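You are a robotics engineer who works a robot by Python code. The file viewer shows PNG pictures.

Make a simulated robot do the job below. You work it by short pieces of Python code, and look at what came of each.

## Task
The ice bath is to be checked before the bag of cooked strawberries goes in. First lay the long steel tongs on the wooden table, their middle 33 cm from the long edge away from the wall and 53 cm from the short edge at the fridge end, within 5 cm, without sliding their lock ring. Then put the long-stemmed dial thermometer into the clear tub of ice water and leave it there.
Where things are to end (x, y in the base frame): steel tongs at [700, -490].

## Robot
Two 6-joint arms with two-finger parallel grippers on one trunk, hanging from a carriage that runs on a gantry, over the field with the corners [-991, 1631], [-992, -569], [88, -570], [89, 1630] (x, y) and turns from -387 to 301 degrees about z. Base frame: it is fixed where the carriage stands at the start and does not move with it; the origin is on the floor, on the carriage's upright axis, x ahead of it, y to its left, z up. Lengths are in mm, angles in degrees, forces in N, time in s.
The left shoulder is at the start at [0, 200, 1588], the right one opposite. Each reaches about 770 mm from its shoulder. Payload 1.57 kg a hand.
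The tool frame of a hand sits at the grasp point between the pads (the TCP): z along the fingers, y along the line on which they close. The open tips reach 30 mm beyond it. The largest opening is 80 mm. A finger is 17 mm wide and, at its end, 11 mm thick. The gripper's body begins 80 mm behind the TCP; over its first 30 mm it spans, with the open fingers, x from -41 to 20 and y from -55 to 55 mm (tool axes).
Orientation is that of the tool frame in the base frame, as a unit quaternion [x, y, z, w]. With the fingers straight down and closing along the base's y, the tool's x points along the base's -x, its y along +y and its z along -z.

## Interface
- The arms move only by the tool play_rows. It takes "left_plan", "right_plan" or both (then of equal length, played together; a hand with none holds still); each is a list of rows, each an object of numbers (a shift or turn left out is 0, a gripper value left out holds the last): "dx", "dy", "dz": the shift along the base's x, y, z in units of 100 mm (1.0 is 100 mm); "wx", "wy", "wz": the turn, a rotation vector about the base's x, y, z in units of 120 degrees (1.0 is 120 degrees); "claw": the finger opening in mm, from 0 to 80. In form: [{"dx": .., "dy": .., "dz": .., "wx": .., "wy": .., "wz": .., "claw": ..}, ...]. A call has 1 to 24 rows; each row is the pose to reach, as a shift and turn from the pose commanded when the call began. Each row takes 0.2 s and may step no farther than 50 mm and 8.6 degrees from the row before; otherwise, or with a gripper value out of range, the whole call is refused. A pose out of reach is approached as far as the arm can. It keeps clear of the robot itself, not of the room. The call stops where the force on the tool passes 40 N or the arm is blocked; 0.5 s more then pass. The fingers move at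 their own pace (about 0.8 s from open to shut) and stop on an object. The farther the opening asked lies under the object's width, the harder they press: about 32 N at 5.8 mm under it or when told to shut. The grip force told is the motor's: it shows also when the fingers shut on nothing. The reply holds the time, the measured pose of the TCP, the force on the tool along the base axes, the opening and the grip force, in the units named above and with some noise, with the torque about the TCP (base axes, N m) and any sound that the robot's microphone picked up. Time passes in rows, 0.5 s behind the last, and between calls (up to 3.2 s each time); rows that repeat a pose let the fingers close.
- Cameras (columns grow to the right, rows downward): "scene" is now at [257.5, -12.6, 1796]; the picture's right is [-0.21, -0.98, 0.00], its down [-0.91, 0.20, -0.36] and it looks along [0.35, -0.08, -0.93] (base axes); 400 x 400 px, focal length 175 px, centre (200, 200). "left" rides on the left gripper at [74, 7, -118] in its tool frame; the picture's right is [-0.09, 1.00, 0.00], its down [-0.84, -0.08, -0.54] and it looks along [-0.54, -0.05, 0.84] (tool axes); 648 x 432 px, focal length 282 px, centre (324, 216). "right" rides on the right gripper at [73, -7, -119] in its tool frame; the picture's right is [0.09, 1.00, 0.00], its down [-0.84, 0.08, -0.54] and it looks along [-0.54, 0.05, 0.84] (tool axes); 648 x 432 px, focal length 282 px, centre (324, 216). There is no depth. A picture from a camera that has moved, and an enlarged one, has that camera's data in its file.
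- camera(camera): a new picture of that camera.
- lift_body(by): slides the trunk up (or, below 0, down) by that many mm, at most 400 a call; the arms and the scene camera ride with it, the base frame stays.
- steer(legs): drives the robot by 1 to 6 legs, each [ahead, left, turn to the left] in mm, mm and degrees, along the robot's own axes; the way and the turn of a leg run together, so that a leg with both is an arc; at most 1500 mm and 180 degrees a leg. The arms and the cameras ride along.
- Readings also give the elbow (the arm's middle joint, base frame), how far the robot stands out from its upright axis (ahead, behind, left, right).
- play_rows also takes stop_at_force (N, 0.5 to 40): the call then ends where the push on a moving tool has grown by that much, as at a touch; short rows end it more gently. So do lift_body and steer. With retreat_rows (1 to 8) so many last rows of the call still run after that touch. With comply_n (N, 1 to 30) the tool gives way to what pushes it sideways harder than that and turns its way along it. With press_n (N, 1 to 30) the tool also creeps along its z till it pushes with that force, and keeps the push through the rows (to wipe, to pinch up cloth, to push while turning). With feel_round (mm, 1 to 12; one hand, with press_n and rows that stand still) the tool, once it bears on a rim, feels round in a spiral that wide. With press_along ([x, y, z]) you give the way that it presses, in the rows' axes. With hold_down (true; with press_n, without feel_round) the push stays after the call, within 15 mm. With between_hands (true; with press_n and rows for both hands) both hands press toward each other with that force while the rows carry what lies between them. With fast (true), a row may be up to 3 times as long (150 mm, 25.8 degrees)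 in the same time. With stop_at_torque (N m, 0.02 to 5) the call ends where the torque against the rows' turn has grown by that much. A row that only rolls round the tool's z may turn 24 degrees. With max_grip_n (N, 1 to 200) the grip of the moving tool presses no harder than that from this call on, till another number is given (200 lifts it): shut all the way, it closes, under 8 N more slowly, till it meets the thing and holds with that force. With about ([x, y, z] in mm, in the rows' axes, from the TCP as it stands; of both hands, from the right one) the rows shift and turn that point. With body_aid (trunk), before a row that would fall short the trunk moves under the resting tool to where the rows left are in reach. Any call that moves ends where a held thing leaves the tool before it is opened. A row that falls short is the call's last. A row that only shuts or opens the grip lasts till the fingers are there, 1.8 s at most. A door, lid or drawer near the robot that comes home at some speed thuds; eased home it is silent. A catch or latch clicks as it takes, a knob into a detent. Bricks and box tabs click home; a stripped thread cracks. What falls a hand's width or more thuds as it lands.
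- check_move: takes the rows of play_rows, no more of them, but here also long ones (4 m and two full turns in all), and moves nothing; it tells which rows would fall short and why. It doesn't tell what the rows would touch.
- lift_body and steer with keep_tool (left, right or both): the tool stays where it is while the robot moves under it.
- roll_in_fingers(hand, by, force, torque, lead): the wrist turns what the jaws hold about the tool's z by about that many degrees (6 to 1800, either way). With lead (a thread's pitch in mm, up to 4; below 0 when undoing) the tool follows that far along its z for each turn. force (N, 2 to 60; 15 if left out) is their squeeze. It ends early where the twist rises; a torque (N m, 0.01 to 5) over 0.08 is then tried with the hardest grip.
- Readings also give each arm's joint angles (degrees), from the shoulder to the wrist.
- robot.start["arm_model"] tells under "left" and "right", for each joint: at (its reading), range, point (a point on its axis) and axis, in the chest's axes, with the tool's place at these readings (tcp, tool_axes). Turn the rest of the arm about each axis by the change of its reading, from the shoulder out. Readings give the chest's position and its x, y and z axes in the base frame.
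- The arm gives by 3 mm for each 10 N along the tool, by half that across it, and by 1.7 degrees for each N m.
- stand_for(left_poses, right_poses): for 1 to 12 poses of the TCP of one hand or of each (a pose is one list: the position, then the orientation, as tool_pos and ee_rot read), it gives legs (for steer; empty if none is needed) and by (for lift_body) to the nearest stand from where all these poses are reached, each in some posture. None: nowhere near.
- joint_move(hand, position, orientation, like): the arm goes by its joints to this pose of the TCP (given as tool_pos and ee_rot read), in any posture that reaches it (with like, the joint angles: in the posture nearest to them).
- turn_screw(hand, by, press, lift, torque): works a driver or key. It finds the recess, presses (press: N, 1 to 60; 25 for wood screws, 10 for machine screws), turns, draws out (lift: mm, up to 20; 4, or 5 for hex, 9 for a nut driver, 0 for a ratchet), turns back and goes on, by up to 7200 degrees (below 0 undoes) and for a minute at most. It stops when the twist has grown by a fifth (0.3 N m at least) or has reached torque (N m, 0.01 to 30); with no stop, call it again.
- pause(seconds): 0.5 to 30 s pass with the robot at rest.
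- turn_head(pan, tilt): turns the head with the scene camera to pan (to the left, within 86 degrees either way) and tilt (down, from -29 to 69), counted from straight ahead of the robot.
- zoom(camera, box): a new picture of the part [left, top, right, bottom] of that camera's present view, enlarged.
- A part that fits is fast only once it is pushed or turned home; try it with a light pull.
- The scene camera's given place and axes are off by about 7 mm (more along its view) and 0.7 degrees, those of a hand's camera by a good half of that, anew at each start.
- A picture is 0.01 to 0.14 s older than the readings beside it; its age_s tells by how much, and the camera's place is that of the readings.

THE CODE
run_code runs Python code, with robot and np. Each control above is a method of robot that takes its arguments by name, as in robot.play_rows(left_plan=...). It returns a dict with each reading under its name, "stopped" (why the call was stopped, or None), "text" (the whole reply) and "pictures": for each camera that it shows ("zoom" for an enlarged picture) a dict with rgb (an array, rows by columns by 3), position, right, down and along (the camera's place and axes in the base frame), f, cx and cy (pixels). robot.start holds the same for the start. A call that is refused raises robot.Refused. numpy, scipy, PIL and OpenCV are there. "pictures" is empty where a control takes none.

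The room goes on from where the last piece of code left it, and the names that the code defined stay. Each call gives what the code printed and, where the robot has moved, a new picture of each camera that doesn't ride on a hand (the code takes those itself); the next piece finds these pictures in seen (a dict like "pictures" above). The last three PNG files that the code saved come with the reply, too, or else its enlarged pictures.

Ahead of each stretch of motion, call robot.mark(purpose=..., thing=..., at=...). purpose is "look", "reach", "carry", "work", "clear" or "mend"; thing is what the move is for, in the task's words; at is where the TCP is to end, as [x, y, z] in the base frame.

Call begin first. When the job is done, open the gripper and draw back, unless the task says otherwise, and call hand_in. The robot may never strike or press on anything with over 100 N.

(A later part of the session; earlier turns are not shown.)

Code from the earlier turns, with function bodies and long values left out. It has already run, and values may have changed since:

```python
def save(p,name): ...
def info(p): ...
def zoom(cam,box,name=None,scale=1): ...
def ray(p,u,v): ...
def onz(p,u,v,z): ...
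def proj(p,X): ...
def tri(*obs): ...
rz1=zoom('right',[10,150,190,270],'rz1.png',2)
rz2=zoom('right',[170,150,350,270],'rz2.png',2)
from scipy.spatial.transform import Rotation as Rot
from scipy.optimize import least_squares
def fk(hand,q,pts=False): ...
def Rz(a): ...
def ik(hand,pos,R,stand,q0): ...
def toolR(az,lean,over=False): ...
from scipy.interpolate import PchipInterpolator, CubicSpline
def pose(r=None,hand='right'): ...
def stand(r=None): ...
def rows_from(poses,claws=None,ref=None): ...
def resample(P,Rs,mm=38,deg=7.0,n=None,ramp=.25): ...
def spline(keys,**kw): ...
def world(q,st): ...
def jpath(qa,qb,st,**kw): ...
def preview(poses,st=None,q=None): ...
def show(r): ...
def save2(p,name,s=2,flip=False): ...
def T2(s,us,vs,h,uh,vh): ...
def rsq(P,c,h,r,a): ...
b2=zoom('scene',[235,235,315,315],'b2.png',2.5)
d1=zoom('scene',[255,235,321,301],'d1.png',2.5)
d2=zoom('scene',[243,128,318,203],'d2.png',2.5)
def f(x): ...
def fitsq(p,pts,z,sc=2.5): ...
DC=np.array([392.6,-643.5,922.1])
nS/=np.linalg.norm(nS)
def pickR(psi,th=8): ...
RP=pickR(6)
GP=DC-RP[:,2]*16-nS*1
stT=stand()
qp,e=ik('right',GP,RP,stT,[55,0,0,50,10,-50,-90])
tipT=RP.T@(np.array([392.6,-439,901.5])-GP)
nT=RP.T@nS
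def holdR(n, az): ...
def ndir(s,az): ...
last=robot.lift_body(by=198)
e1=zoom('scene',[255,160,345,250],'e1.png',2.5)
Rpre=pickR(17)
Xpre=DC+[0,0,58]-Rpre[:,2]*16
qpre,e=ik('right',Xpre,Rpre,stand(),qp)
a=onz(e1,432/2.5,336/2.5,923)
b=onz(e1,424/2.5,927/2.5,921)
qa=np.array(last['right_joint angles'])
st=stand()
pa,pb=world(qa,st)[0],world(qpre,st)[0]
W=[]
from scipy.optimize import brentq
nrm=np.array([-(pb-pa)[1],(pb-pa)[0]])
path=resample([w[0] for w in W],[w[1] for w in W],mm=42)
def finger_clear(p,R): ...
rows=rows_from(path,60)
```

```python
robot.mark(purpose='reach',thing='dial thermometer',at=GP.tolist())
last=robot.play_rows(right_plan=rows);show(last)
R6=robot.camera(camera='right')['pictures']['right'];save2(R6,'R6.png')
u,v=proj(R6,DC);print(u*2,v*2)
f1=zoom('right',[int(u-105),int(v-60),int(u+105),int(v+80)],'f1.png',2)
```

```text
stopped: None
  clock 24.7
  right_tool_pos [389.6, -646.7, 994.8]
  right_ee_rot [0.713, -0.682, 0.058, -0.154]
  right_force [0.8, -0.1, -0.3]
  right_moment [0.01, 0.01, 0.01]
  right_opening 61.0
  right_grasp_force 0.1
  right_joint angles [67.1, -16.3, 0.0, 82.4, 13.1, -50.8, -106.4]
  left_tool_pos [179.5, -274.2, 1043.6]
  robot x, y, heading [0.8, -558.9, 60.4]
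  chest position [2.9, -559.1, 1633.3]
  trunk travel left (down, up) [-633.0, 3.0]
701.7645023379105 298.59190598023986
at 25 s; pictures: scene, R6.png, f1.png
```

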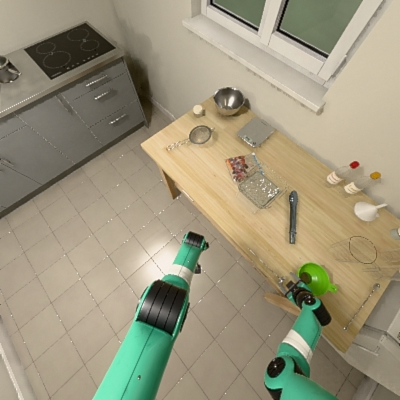

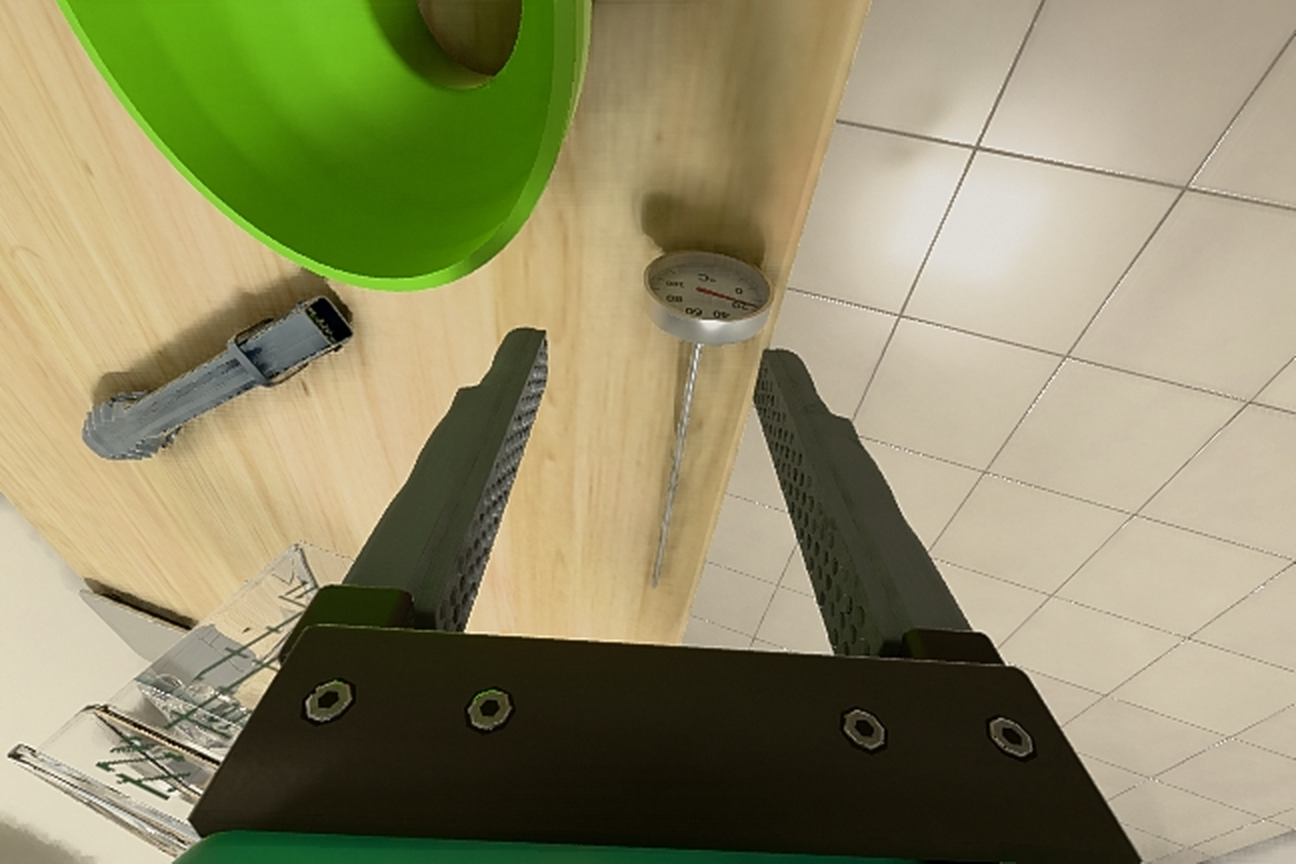

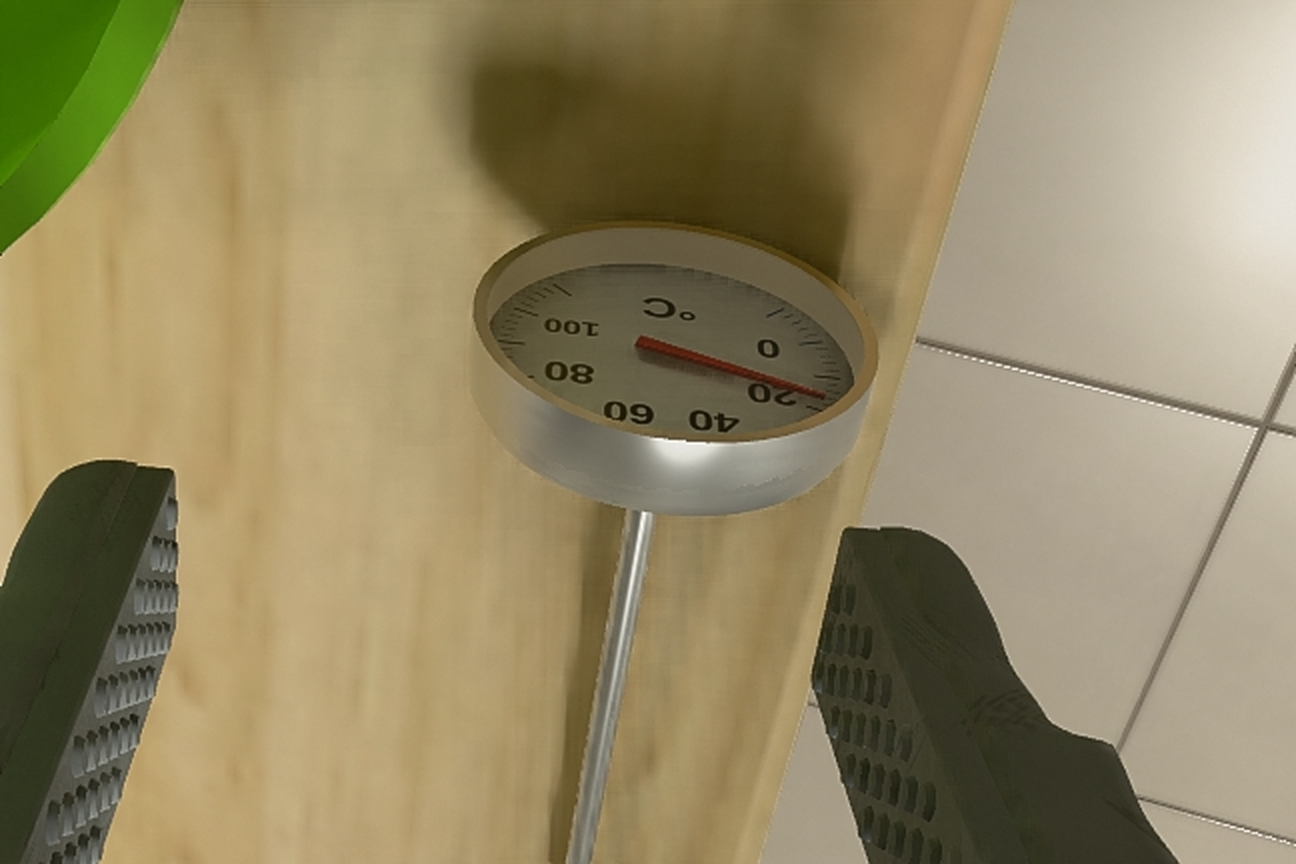

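```python
pts=[(473,310),(500,258),(560,230),(640,221),(730,232),(820,272),(870,320),(877,355),(850,405),(790,432),(700,441),(600,425),(520,383),(483,345)]
def f(x):
    C=x[:3];r=x[3];out=[]
    for u,v in pts:
        o,d=ray(f1,u/2,v/2);X=o+d*((C-o)@nS)/(d@nS);out.append(np.linalg.norm(X-C)-r)
    out.append(3*(C[2]-1.3-r*.995-900));return out
s=least_squares(f,[392,-650,923,22]);print('face',s.x,s.fun)
print('tip',onz(R6,655/2,587/2,901.5))
print('top back edge',onz(f1,690/2,515/2,943.5))
p,R=pose()
for s_ in (1,-1):
  for x in (8.5,5,-8.5): print(s_,x,proj(f1,p+R@[x,s_*30.5,30])*2)
```

```text
face [ 391.1 -650.4  923.1   21.9] [ 0.1  0.  -0.2 -0.3  0.1 -0.   0.3  0.1 -0.  -0.3 -0.2  0.2  0.   0.2
  0. ]
tip [ 390.2 -441.3  901.5]
top back edge [ 382.7 -639.9  943.5]
1 8.5 [817.5 510.6]
1 5 [810.2 545.1]
1 -8.5 [783.7 671.1]
-1 8.5 [152.6 453.3]
-1 5 [153.  489.1]
-1 -8.5 [154.7 619.8]
at 25 s; pictures: none, as the robot has not moved
```

```python
DC=np.array([393.3,-645.5,922.6]);RP=pickR(5.5);GP=DC-RP[:,2]*16
keys=[pose()]+[(DC+[0,0,h]-pickR(ps)[:,2]*16,pickR(ps)) for h,ps in [(38,12.3),(18,8.3)]]+[(GP,RP)]
path=spline(keys,mm=14,deg=4,ramp=.3)
rows=rows_from(path+[path[-1]]*2,[None]*(len(path)+1)+[0]);t=robot.check_move(right_plan=rows)['text'];print(t,len(rows))
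if t.startswith('every row'):
    last=robot.play_rows(right_plan=rows);show(last)
    R7=robot.camera(camera='right')['pictures']['right'];save2(R7,'R7.png')
    g1=zoom('right',[220,120,430,260],'g1.png',2)
    g2=zoom('scene',[243,240,313,310],'g2.png',2.5)
```

```text
every row is in reach 8
stopped: None
  clock 27.6
  right_tool_pos [390.8, -646.3, 939.4]
  right_ee_rot [0.71, -0.699, -0.02, -0.082]
  right_force [-0.6, -0.4, 0.9]
  right_moment [0.03, 0.01, 0.03]
  right_opening 42.8
  right_grasp_force 31.9
  right_joint angles [65.4, -0.7, 0.0, 53.2, 11.5, -48.9, -103.7]
  left_tool_pos [179.5, -274.2, 1043.6]
  robot x, y, heading [0.8, -558.9, 60.4]
  chest position [2.9, -559.1, 1633.3]
  trunk travel left (down, up) [-633.0, 3.0]
at 28 s; pictures: scene, R7.png, g1.png, g2.png
```

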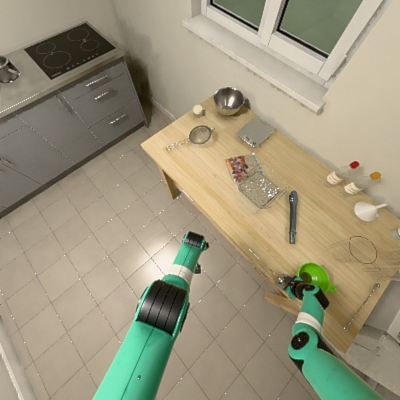

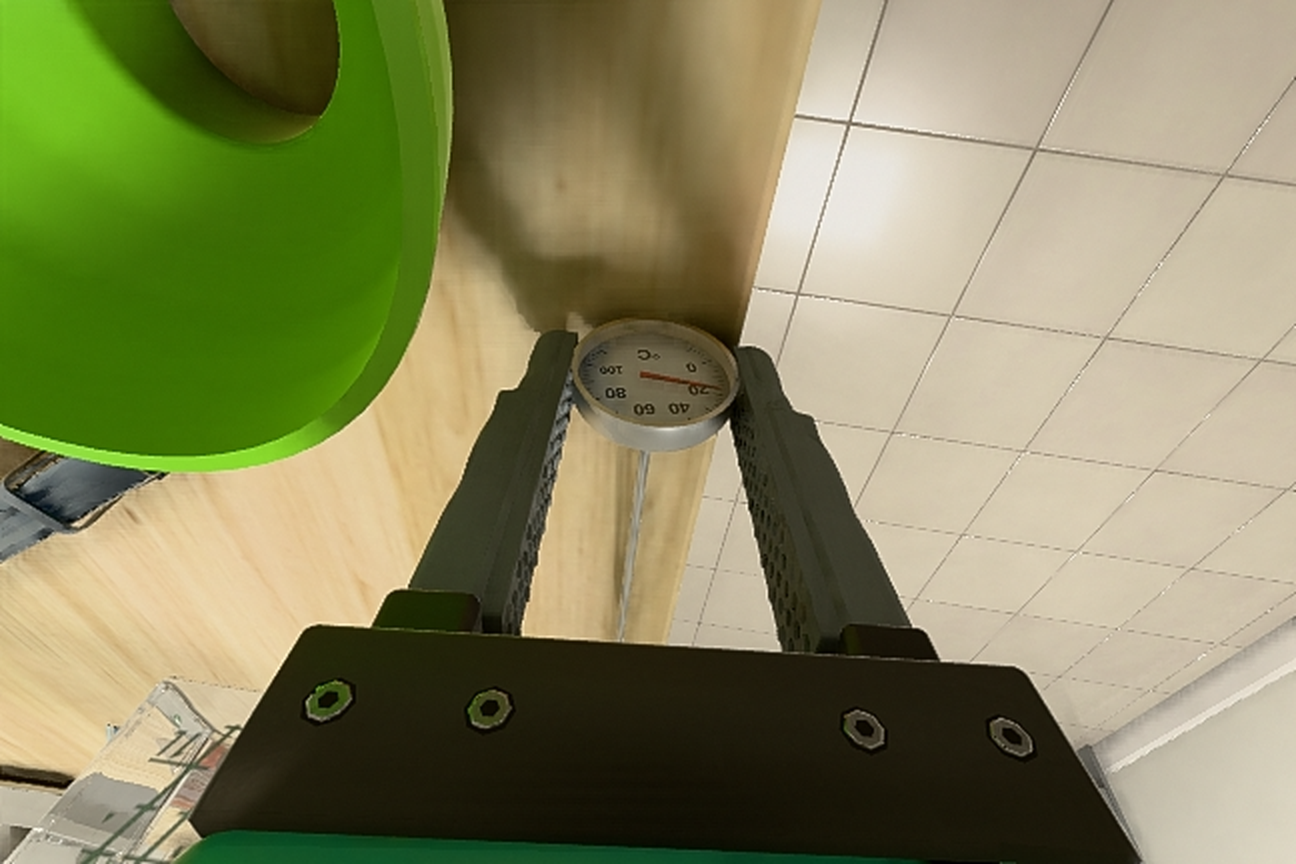

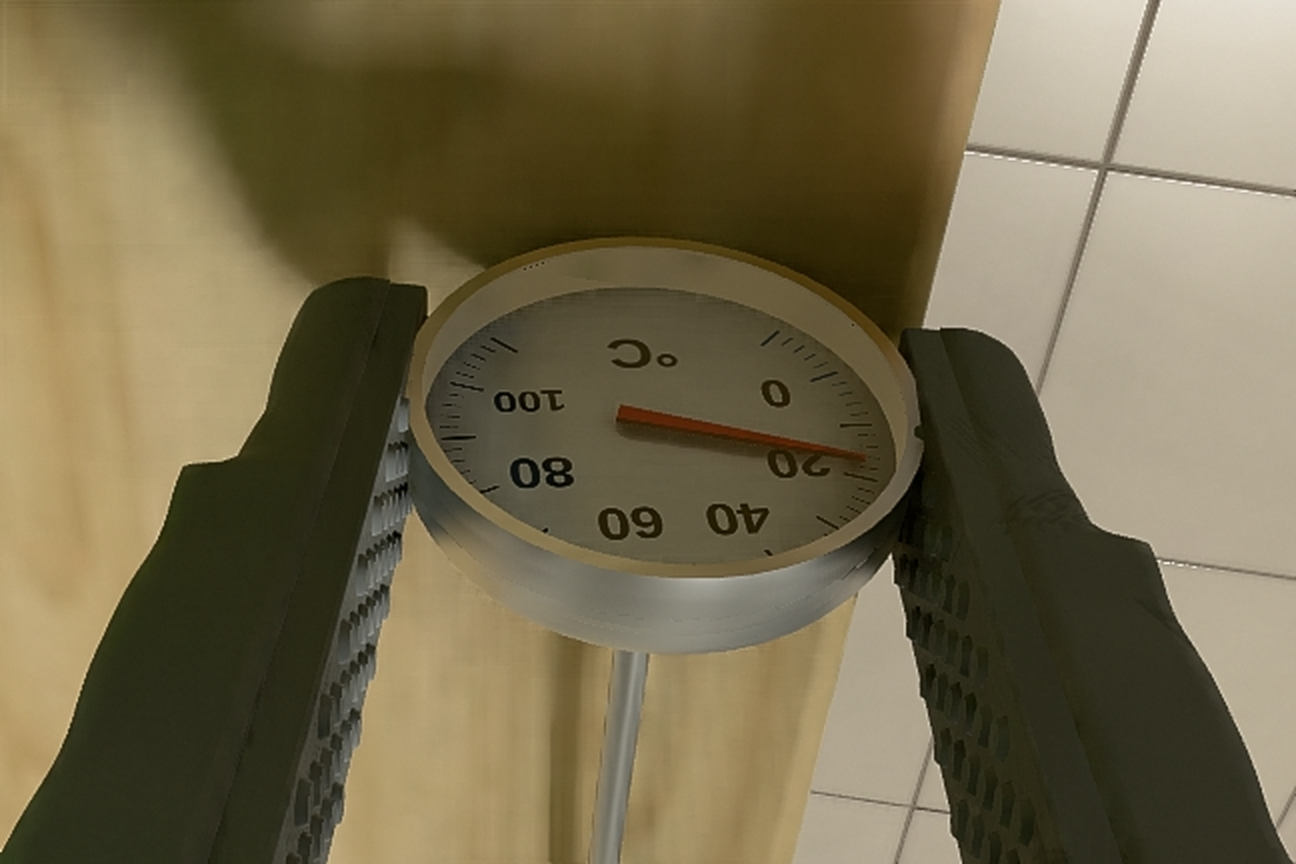

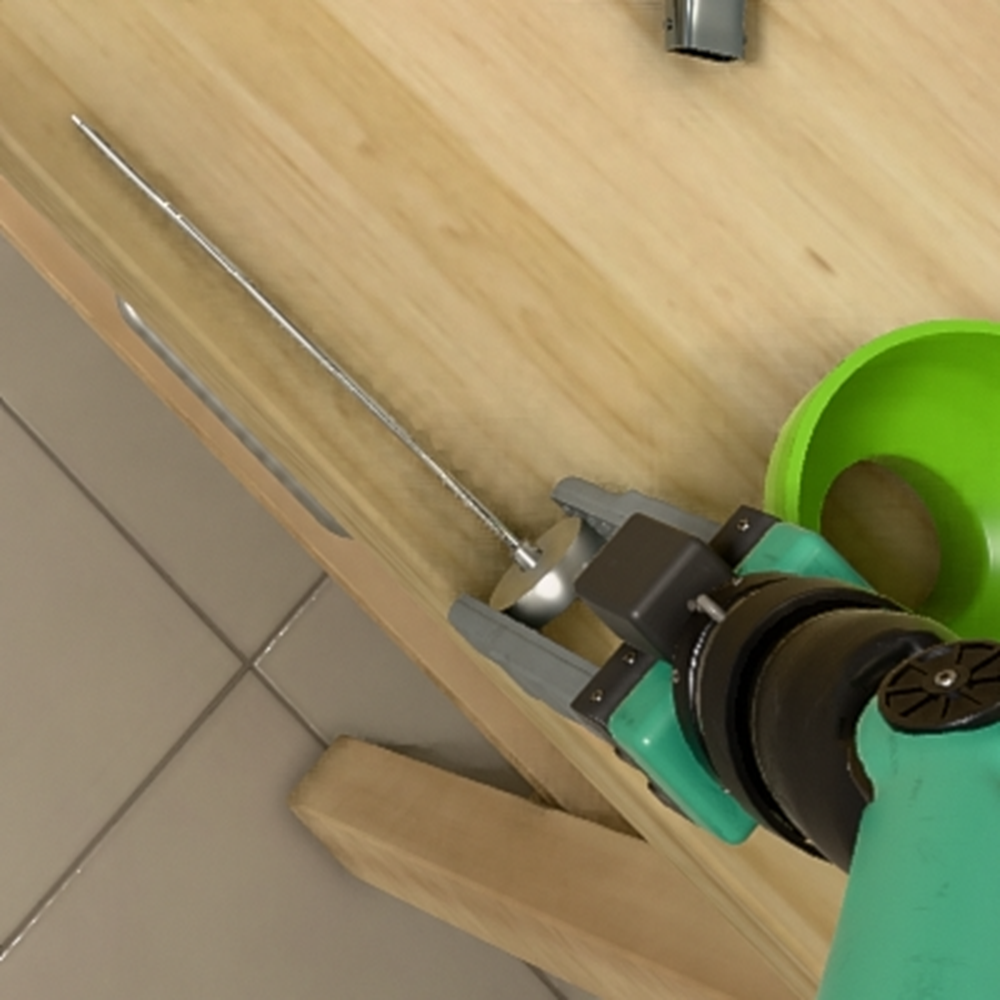

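```python
p7,R7_=pose()
print('tip now',onz(g2,72/2.5,116/2.5,903),'before',onz(b2,167/2.5,162/2.5,903))
tipT=R7_.T@(np.array([392.5,-441,901.5])-p7);dcT=R7_.T@(DC-p7);print(tipT,dcT)
tipT[1]*=.5;dcT[1]=0;nT=(tipT-dcT)/np.linalg.norm(tipT-dcT)
TC=np.array([616.5,-269.]);dg=np.array([-1,-1])/np.sqrt(2)
tipF=TC+dg*(112-47);print(tipF)
RF=holdR(ndir(13,45),22);XF=np.r_[tipF,1108]-RF@tipT
qF,e=ik('right',XF,RF,stand(),[0,0,0,90,-70,-45,-100]);print(XF,qF,e)
Q=np.array([last['right_joint angles'],[65,-11,0,75,10,-52,-104],[50,-23,0,102,-18,-50,-103],[22,-17,0,110,-58,-42,-102],qF])
tt=[0,.16,.45,.76,1];cs=PchipInterpolator(tt,Q);st=stand()
off=p7-world(Q[0],st)[0]
W=[world(cs(t),st) for t in np.linspace(0,1,150)];W=[(w[0]+off*(1-t),w[1]) for w,t in zip(W,np.linspace(0,1,150))]
path=resample([w[0] for w in W],[w[1] for w in W],mm=40,deg=7.2,ramp=.2);print(len(path))
for p,R in path:
    tp=p+R@tipT;print(p,'tip',tp,'to rim outline %.0f, above rim %.0f'%(rsq(tp,TC,100,40,0),tp[2]-1087),finger_clear(p,R)[1])
rows=rows_from(path);print(robot.check_move(right_plan=rows)['text'])
```

```text
tip now [ 391.8 -440.7  903. ] before [ 392.3 -440.4  903. ]
[-197.7   -0.2   67.2] [ 1.7 -1.  16.9]
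[ 570.5 -315. ]
[ 522.1 -353.8 1307.3] [  2.   -1.9   0.   96.8 -79.7 -36.9 -95.9] 0.0
25
[ 391.4 -646.2  942.3] tip [ 392.4 -440.9  903.9] to rim outline 159, above rim -183 (20, -61)
[ 392.6 -646.   951.8] tip [ 393.4 -441.   912.6] to rim outline 158, above rim -174 (19, -50)
[ 395.  -646.9  968.5] tip [ 395.  -442.4  926.5] to rim outline 157, above rim -160 (16, -31)
[ 400.1 -650.   988.9] tip [ 398.6 -446.9  940.2] to rim outline 157, above rim -147 (11, -7)
[ 401.8 -654.8 1006.2] tip [ 391.4 -456.1  942.9] to rim outline 168, above rim -144 (7, 12)
[ 403.7 -660.  1022.2] tip [ 382.8 -468.6  941.6] to rim outline 183, above rim -145 (3, 30)
[ 407.7 -664.6 1037.9] tip [ 377.4 -482.7  940. ] to rim outline 196, above rim -147 (-1, 47)
[ 414.6 -667.9 1054. ] tip [ 376.7 -497.5  939.3] to rim outline 206, above rim -148 (-4, 64)
[ 425.2 -669.  1070.7] tip [ 382.  -511.8  940.2] to rim outline 213, above rim -147 (-7, 82)
[ 440.1 -666.6 1088.1] tip [ 394.1 -523.5  943.2] to rim outline 213, above rim -144 (-4, 101)
[ 456.5 -660.5 1106.7] tip [ 410.3 -531.8  948.9] to rim outline 210, above rim -138 (5, 121)
[ 472.8 -650.7 1126.5] tip [ 429.  -536.5  957.3] to rim outline 204, above rim -130 (20, 142)
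[ 488.3 -637.5 1147.2] tip [ 449.1 -537.3  968.3] to rim outline 194, above rim -119 (40, 164)
[ 502.2 -620.9 1168.8] tip [ 470.  -534.2  981.7] to rim outline 183, above rim -105 (62, 187)
[ 514.2 -601.  1191. ] tip [ 490.8 -526.7  997.3] to rim outline 168, above rim -90 (87, 211)
[ 523.6 -577.8 1213.5] tip [ 510.6 -514.8 1014.9] to rim outline 151, above rim -72 (113, 235)
[ 529.9 -551.3 1235.8] tip [ 528.7 -498.1 1033.9] to rim outline 131, above rim -53 (142, 258)
[ 533.6 -520.3 1256.8] tip [ 544.8 -475.  1053.3] to rim outline 106, above rim -34 (174, 280)
[ 535.4 -485.1 1273.7] tip [ 558.3 -444.8 1070.1] to rim outline 76, above rim -17 (210, 297)
[ 535.  -448.1 1286.4] tip [ 567.5 -410.2 1083.7] to rim outline 41, above rim -3 (247, 310)
[ 532.4 -414.2 1295.3] tip [ 571.9 -376.8 1093.7] to rim outline 8, above rim 7 (280, 320)
[ 528.8 -387.7 1301. ] tip [ 572.7 -349.9 1100.4] to rim outline -19, above rim 13 (306, 325)
[ 525.3 -368.8 1304.6] tip [ 571.9 -330.5 1104.8] to rim outline -38, above rim 18 (325, 329)
[ 522.9 -357.6 1306.7] tip [ 570.9 -318.8 1107.2] to rim outline -50, above rim 20 (336, 331)
[ 522.1 -353.8 1307.3] tip [ 570.5 -315.  1108. ] to rim outline -54, above rim 21 (340, 332)
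Traceback (most recent call last):
  File "code26", line 17, in <module>
    rows=rows_from(path);print(robot.check_move(right_plan=rows)['text'])
                               ~~~~~~~~~~~~~~~~^^^^^^^^^^^^^^^^^
Refused: the rows must be a list of 1 to 24 entries
at 28 s; pictures: none, as the robot has not moved
```

```python
XF=np.r_[tipF,1112]-RF@tipT;qF,e=ik('right',XF,RF,stand(),qF)
Q=np.array([last['right_joint angles'],[62,-11.5,0,75,8,-52,-100],[43,-24,0,105,-21,-50,-100],[19,-16,0,116,-56,-44,-107],qF])
cs=PchipInterpolator(tt,Q)
W=[world(cs(t),st) for t in np.linspace(0,1,150)];W=[(w[0]+off*(1-t),w[1]) for w,t in zip(W,np.linspace(0,1,150))]
path=resample([w[0] for w in W],[w[1] for w in W],mm=40,deg=7.2,ramp=.2,n=24)
for p,R in path:
    tp=p+R@tipT;print(p,'tip',tp,'to rim outline %.0f, above rim %.0f'%(rsq(tp,TC,100,40,0),tp[2]-1087),finger_clear(p,R)[1])
rows=rows_from(path);print(robot.check_move(right_plan=rows)['text'])
```

```text
[ 390.3 -645.6  942.8] tip [ 392.8 -440.4  904.5] to rim outline 158, above rim -183 (20, -61)
[ 388.3 -643.9  954.5] tip [ 392.6 -439.   914.3] to rim outline 157, above rim -173 (22, -47)
[ 388.9 -642.7  970.6] tip [ 390.1 -438.9  925.3] to rim outline 159, above rim -162 (23, -29)
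[ 393.5 -642.8  987.4] tip [ 387.3 -441.1  933.8] to rim outline 163, above rim -153 (21, -10)
[ 396.8 -644.6 1004.4] tip [ 379.3 -447.8  937.1] to rim outline 173, above rim -150 (19, 10)
[ 400.8 -647.  1021.8] tip [ 372.1 -457.7  938.6] to rim outline 185, above rim -148 (18, 29)
[ 406.6 -648.9 1039.6] tip [ 368.5 -469.2  940.3] to rim outline 195, above rim -147 (16, 49)
[ 414.7 -649.4 1058.5] tip [ 369.7 -481.1  943.4] to rim outline 201, above rim -144 (15, 69)
[ 425.9 -647.7 1078.5] tip [ 376.7 -492.   948.3] to rim outline 203, above rim -139 (17, 91)
[ 441.  -642.3 1099.7] tip [ 390.6 -499.8  955.7] to rim outline 198, above rim -131 (23, 114)
[ 458.  -633.5 1122.1] tip [ 408.8 -504.5  965.5] to rim outline 189, above rim -121 (35, 139)
[ 474.7 -622.  1145.7] tip [ 429.2 -506.7  977.8] to rim outline 179, above rim -109 (51, 164)
[ 490.5 -608.  1170.5] tip [ 451.1 -506.3  992.5] to rim outline 166, above rim -94 (71, 190)
[ 504.6 -591.5 1196.4] tip [ 473.8 -503.1 1009.8] to rim outline 153, above rim -77 (93, 217)
[ 516.6 -572.5 1223.1] tip [ 496.9 -496.6 1029.7] to rim outline 138, above rim -57 (116, 245)
[ 526.  -550.7 1250.5] tip [ 519.5 -486.2 1052. ] to rim outline 121, above rim -35 (141, 274)
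[ 532.2 -525.5 1277.7] tip [ 540.7 -470.4 1076.5] to rim outline 102, above rim -11 (168, 302)
[ 535.1 -494.2 1301.4] tip [ 558.9 -446.3 1099.6] to rim outline 77, above rim 13 (200, 327)
[ 535.3 -456.4 1314.3] tip [ 571.1 -413.4 1113.1] to rim outline 44, above rim 26 (238, 340)
[ 532.9 -419.2 1317.3] tip [ 575.8 -378.8 1117. ] to rim outline 10, above rim 30 (275, 343)
[ 529.2 -390.3 1315.9] tip [ 575.4 -350.9 1116.1] to rim outline -18, above rim 29 (304, 341)
[ 525.6 -369.9 1313.6] tip [ 573.3 -330.9 1114.1] to rim outline -38, above rim 27 (324, 338)
[ 523.  -357.8 1311.9] tip [ 571.3 -318.9 1112.6] to rim outline -50, above rim 26 (336, 336)
[ 522.1 -353.8 1311.3] tip [ 570.5 -315.  1112. ] to rim outline -54, above rim 25 (340, 336)
every row is in reach
at 28 s; pictures: scene
```

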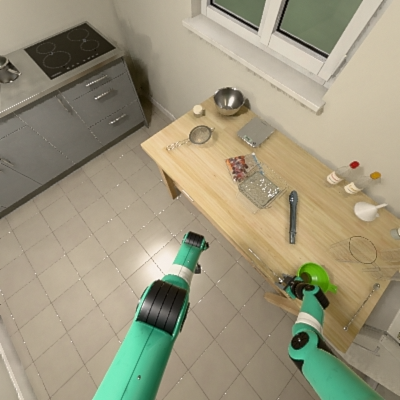

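```python
robot.mark(purpose='carry',thing='dial thermometer',at=[522,-354,1103])
last=robot.play_rows(right_plan=rows);show(last)
R8=robot.camera(camera='right')['pictures']['right'];save2(R8,'R8.png')
h1=zoom('right',[220,120,430,260],'h1.png',2)
h2=zoom('scene',[230,140,310,220],'h2.png',2.5)
p,R=pose();print('tip',p+R@tipT,proj(h2,p+R@tipT)*2.5,'dial',proj(h2,p+R@dcT)*2.5)
```

```text
stopped: None
  clock 32.9
  right_tool_pos [520.8, -355.1, 1309.8]
  right_ee_rot [0.713, 0.105, 0.674, -0.161]
  right_force [0.0, 0.5, -0.2]
  right_moment [0.0, 0.01, -0.01]
  right_opening 42.8
  right_grasp_force 31.4
  right_joint angles [1.8, -2.0, 0.0, 97.6, -78.8, -37.2, -97.3]
  left_tool_pos [179.5, -274.2, 1043.6]
  robot x, y, heading [0.8, -558.9, 60.4]
  chest position [2.8, -559.1, 1633.3]
  trunk travel left (down, up) [-633.0, 3.0]
tip [ 569.4 -316.8 1110.4] [445.9 690. ] dial [719.9 558.7]
at 33 s; pictures: scene, R8.png, h1.png, h2.png
```

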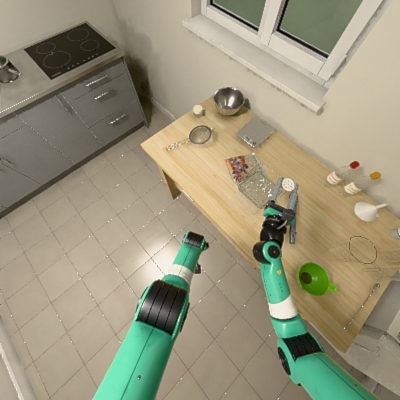

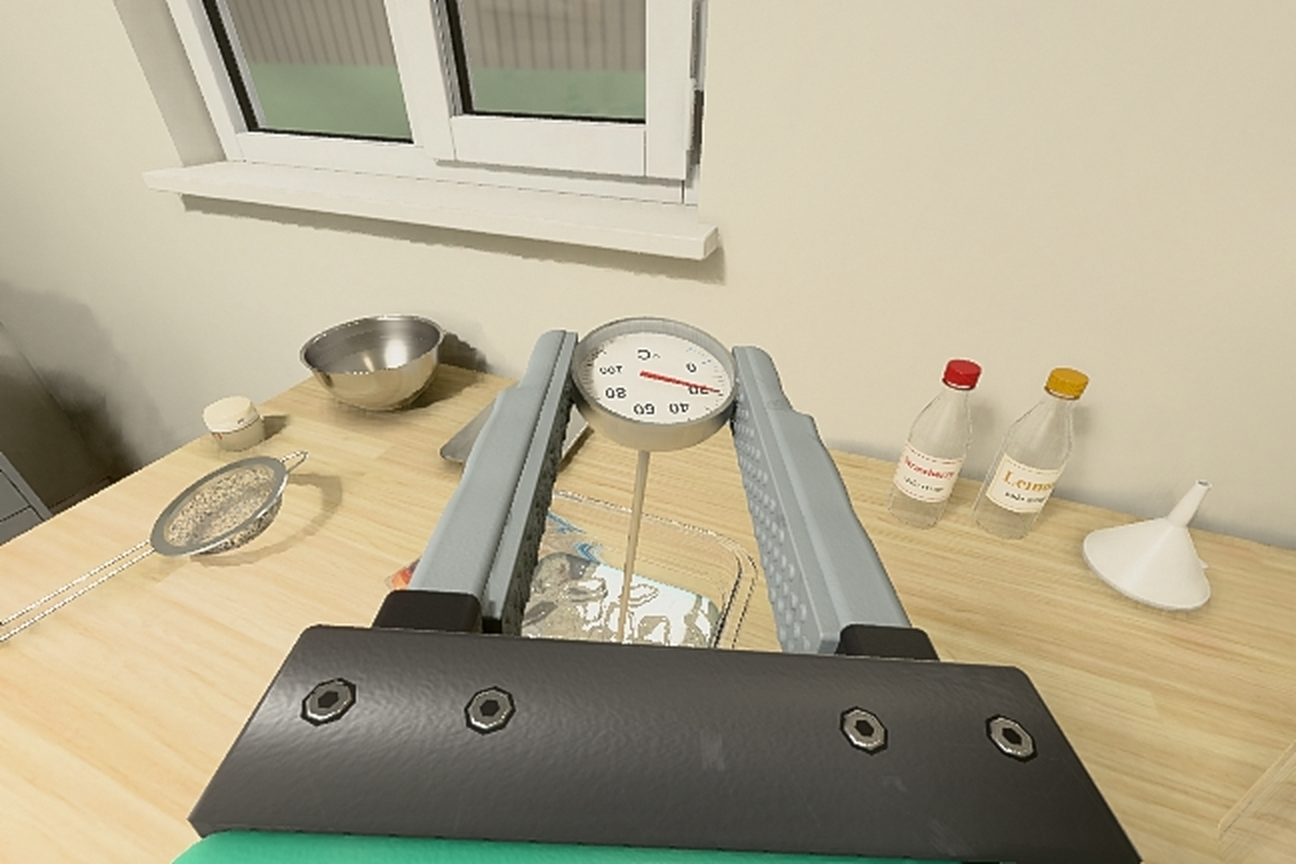

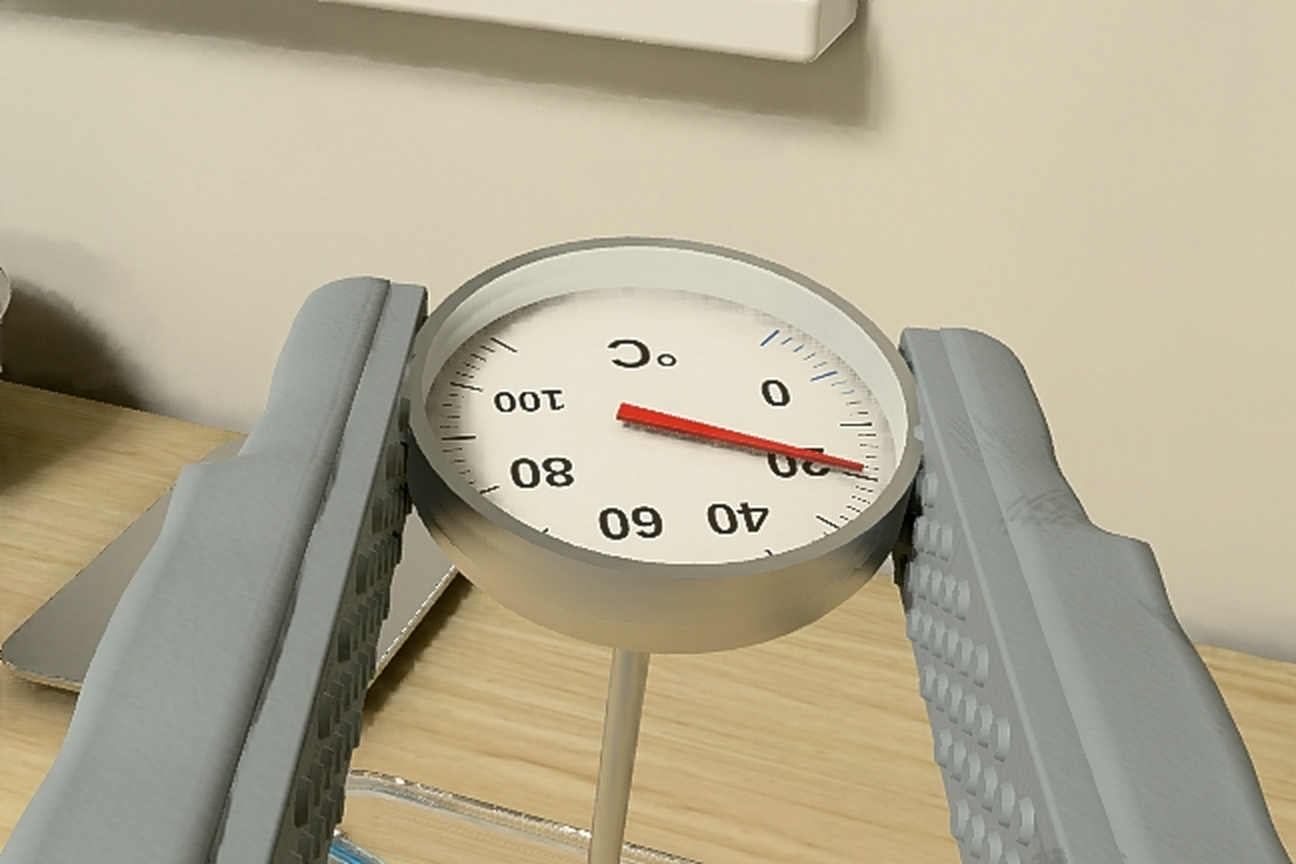

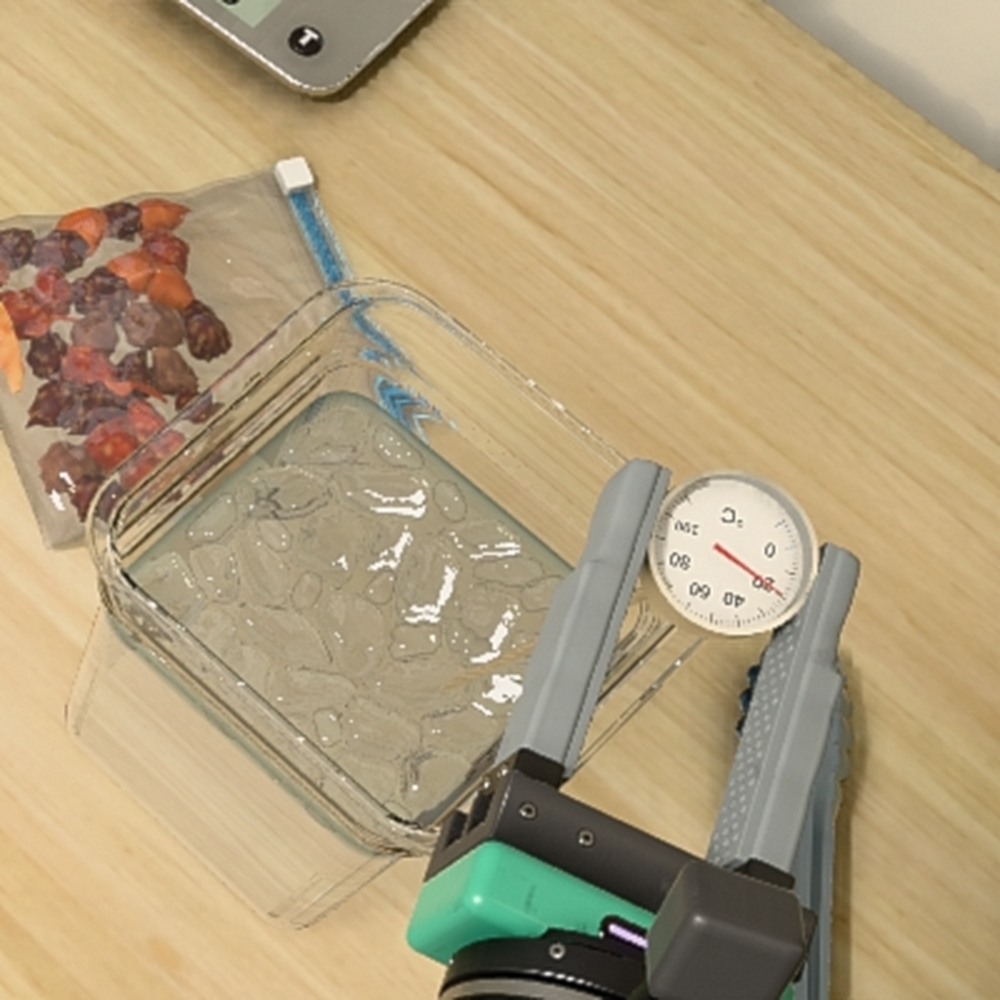

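```python
last=robot.lift_body(by=-72);p,R=pose();print(last['stopped'],p+R@tipT,last['right_force'])
tgt=tipF+np.array([.5,.5]);t0=p+R@tipT
zs=list(np.linspace(t0[2],915,10)[1:])+[912,909,907,905,903,901,899]
path=[]
for i,z in enumerate(zs):
    k=min(1,(i+1)/4);path.append((np.r_[t0[:2]*(1-k)+tgt*k,z]-RF@tipT,RF))
rows=rows_from(path);t=robot.check_move(right_plan=rows)['text'];print(t)
if t.startswith('every row'):
    last=robot.play_rows(right_plan=rows,stop_at_force=2.5);show(last)
    p,R=pose();print('tip',p+R@tipT,'dial',p+R@dcT)
    R9=robot.camera(camera='right')['pictures']['right'];save2(R9,'R9.png')
    i1=zoom('right',[190,130,460,310],'i1.png',2)
    i2=zoom('scene',[228,140,308,220],'i2.png',2.5)
```

```text
None [ 570.2 -316.3 1040.9] [0.5, -0.4, 0.0]
every row is in reach
stopped: stopped in row 15 (right hand): the force on the tool changed by as much as was asked; the commanded pose now lies on the row's line, as far along as the tool got
  clock 41.1
  right_tool_pos [523.0, -352.5, 1103.9]
  right_ee_rot [0.713, 0.105, 0.675, -0.162]
  right_force [-0.2, 0.2, -0.6]
  right_moment [0.0, -0.02, -0.02]
  right_opening 42.7
  right_grasp_force 31.3
  right_joint angles [1.8, 9.4, 0.0, 47.8, -124.2, -45.9, -39.0]
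  left_tool_pos [181.1, -274.0, 971.9]
  robot x, y, heading [0.8, -558.9, 60.4]
  chest position [2.3, -559.7, 1560.5]
  trunk travel left (down, up) [-561.0, 75.0]
tip [ 571.8 -313.8  904.6] dial [ 538.8 -346.3 1104.9]
at 41 s; pictures: scene, R9.png, i1.png, i2.png
```

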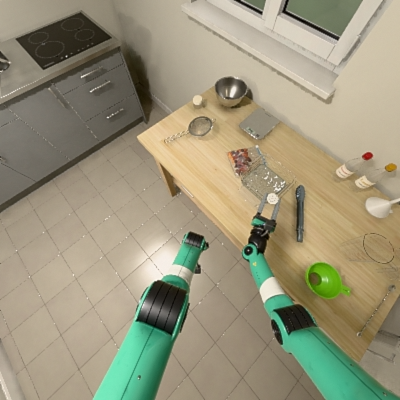

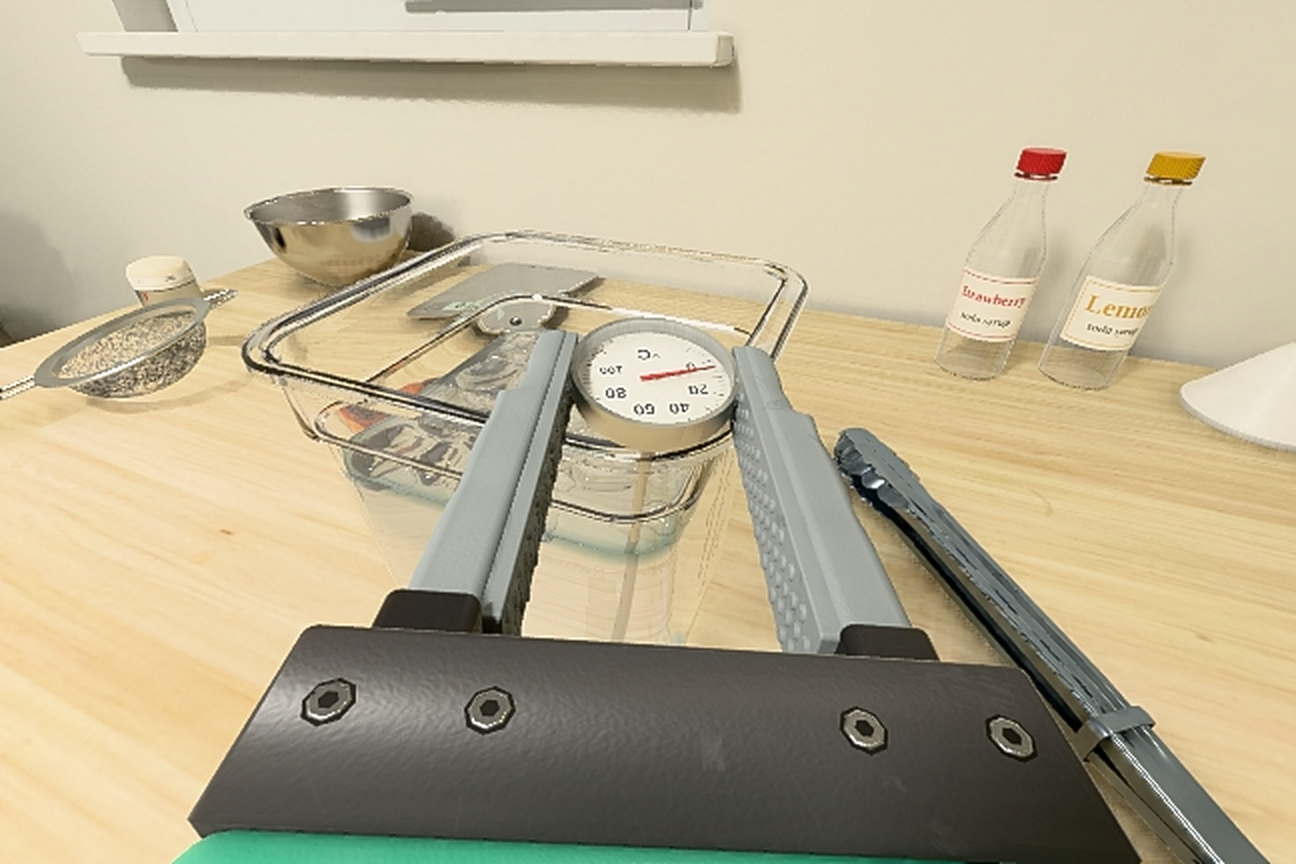

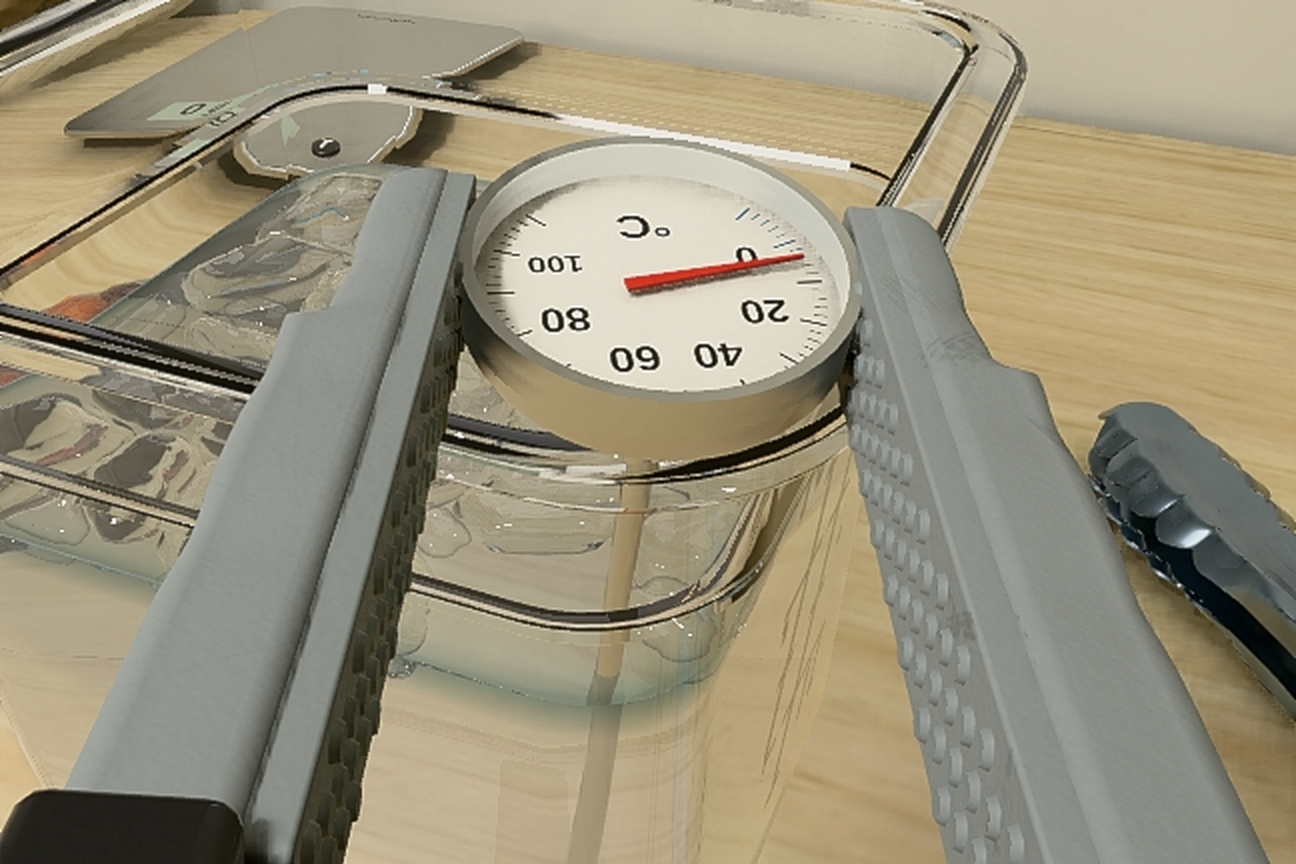

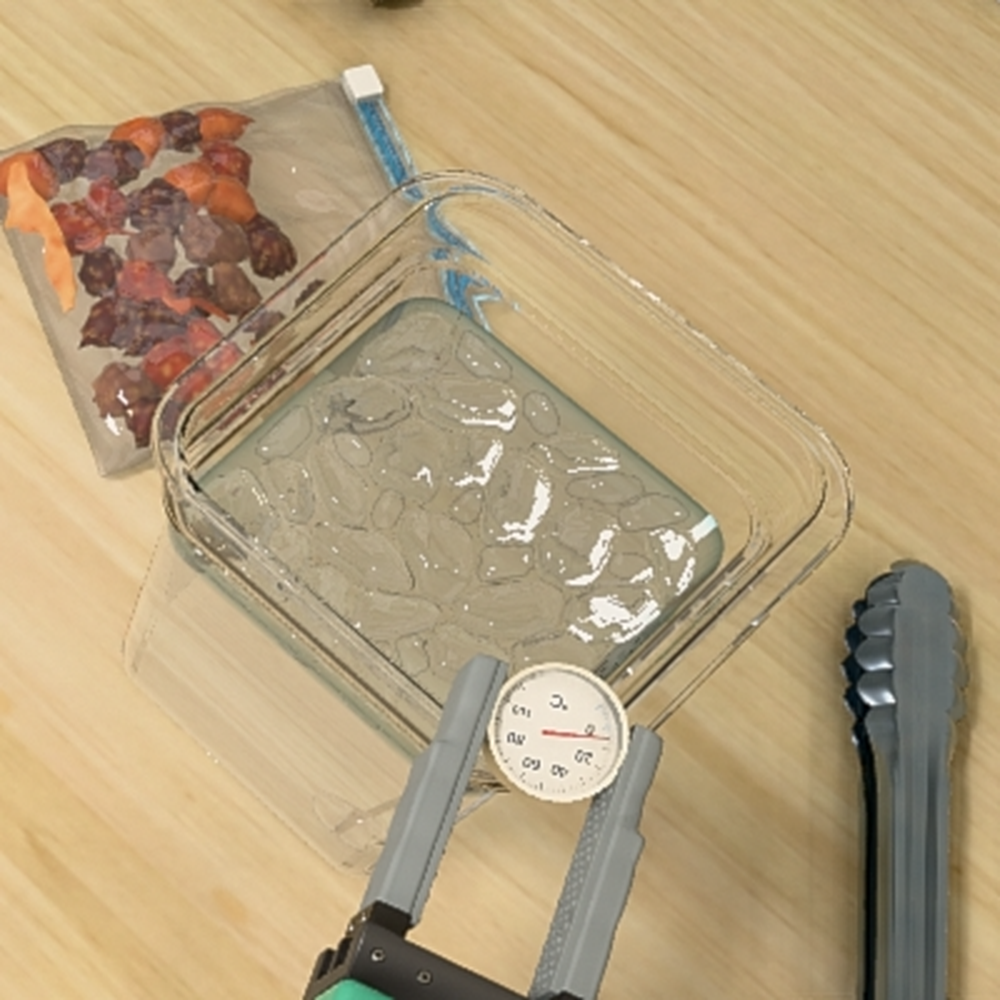

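```python
p,R=pose();tp=p+R@tipT;dc=p+R@dcT;S=tp+(dc-tp)*(1087-tp[2])/(dc[2]-tp[2]);print('stem at rim height',S)
print('outer top edge',[onz(i1,u/2,v/2,1087) for u,v in [(450,452),(560,476),(660,478),(760,458),(835,420),(0,330),(240,395)]])
print('inner edge',[onz(i1,u/2,v/2,1087) for u,v in [(455,415),(560,440),(0,305),(250,372)]])
print('dial centre seen',onz(i1,660/2,268/2,dc[2]+6.3),'model',dc+(dc-tp)/np.linalg.norm(dc-tp)*6.5)
back=[(p-R[:,2]*d+[0,0,h],R) for d,h in [(10,3),(30,10),(60,22),(85,34),(100,40)]]
preview(back)
```

```text
stem at rim height [ 541.7 -343.4 1087. ]
outer top edge [array([ 525.3, -326.3, 1087. ]), array([ 526. , -340.2, 1087. ]), array([ 529.9, -350.9, 1087. ]), array([ 537.9, -360.4, 1087. ]), array([ 548.7, -366.4, 1087. ]), array([ 526.8, -257.5, 1087. ]), array([ 526. , -296.4, 1087. ])]
inner edge [array([ 532.2, -323.2, 1087. ]), array([ 532.3, -337.2, 1087. ]), array([ 532. , -252.7, 1087. ]), array([ 530.8, -294.5, 1087. ])]
dial centre seen [ 535.  -348.7 1111.2] model [ 537.7 -347.4 1111.3]
[ 513.7 -356.2 1107.3] lean 88 cam [ 405.8 -399.1 1185. ] [   0.7    6.8    0.    52.7 -121.3  -45.4  -42.4] 0.0
[ 495.2 -363.7 1115. ] lean 88 cam [ 387.2 -406.5 1192.8] [  -2.2    2.1    0.    61.2 -115.5  -45.9  -48.7] 0.0
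[ 467.4 -374.8 1128.1] lean 88 cam [ 359.4 -417.7 1205.9] [  -7.4   -4.     0.    71.9 -107.8  -48.5  -56.9] 0.0
[ 444.2 -384.1 1141.1] lean 88 cam [ 336.2 -427.  1218.8] [ -12.5   -8.5    0.    79.9 -102.1  -52.2  -62.9] 0.0
[ 430.3 -389.7 1147.6] lean 88 cam [ 322.3 -432.6 1225.4] [-15.8 -10.8   0.   83.9 -99.5 -55.  -65.6] 0.3
at 41 s; pictures: none, as the robot has not moved
```

```python
Xend=p-R[:,2]*95+[0,0,35]
robot.mark(purpose='clear',thing='dial thermometer',at=Xend.tolist())
last=robot.play_rows(right_plan=[{'claw':72}]);show(last);print([l for l in last['text'].split('\n') if 'sound' in l.lower() or 'heard' in l.lower()])
j1=zoom('right',[190,130,460,310],'j1.png',2)
j2=zoom('scene',[228,140,308,220],'j2.png',2.5)
```

```text
stopped: None
  clock 41.9
  right_tool_pos [523.0, -352.5, 1103.9]
  right_ee_rot [0.713, 0.105, 0.675, -0.161]
  right_force [-0.4, 0.1, -0.4]
  right_moment [-0.03, -0.03, 0.02]
  right_opening 71.8
  right_grasp_force 0.0
  right_joint angles [1.8, 9.4, 0.0, 47.8, -124.3, -45.9, -39.0]
  left_tool_pos [181.1, -274.0, 972.0]
  robot x, y, heading [0.8, -558.9, 60.4]
  chest position [2.3, -559.7, 1560.6]
  trunk travel left (down, up) [-561.0, 75.0]
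[]
at 43 s; pictures: scene, j1.png, j2.png
```

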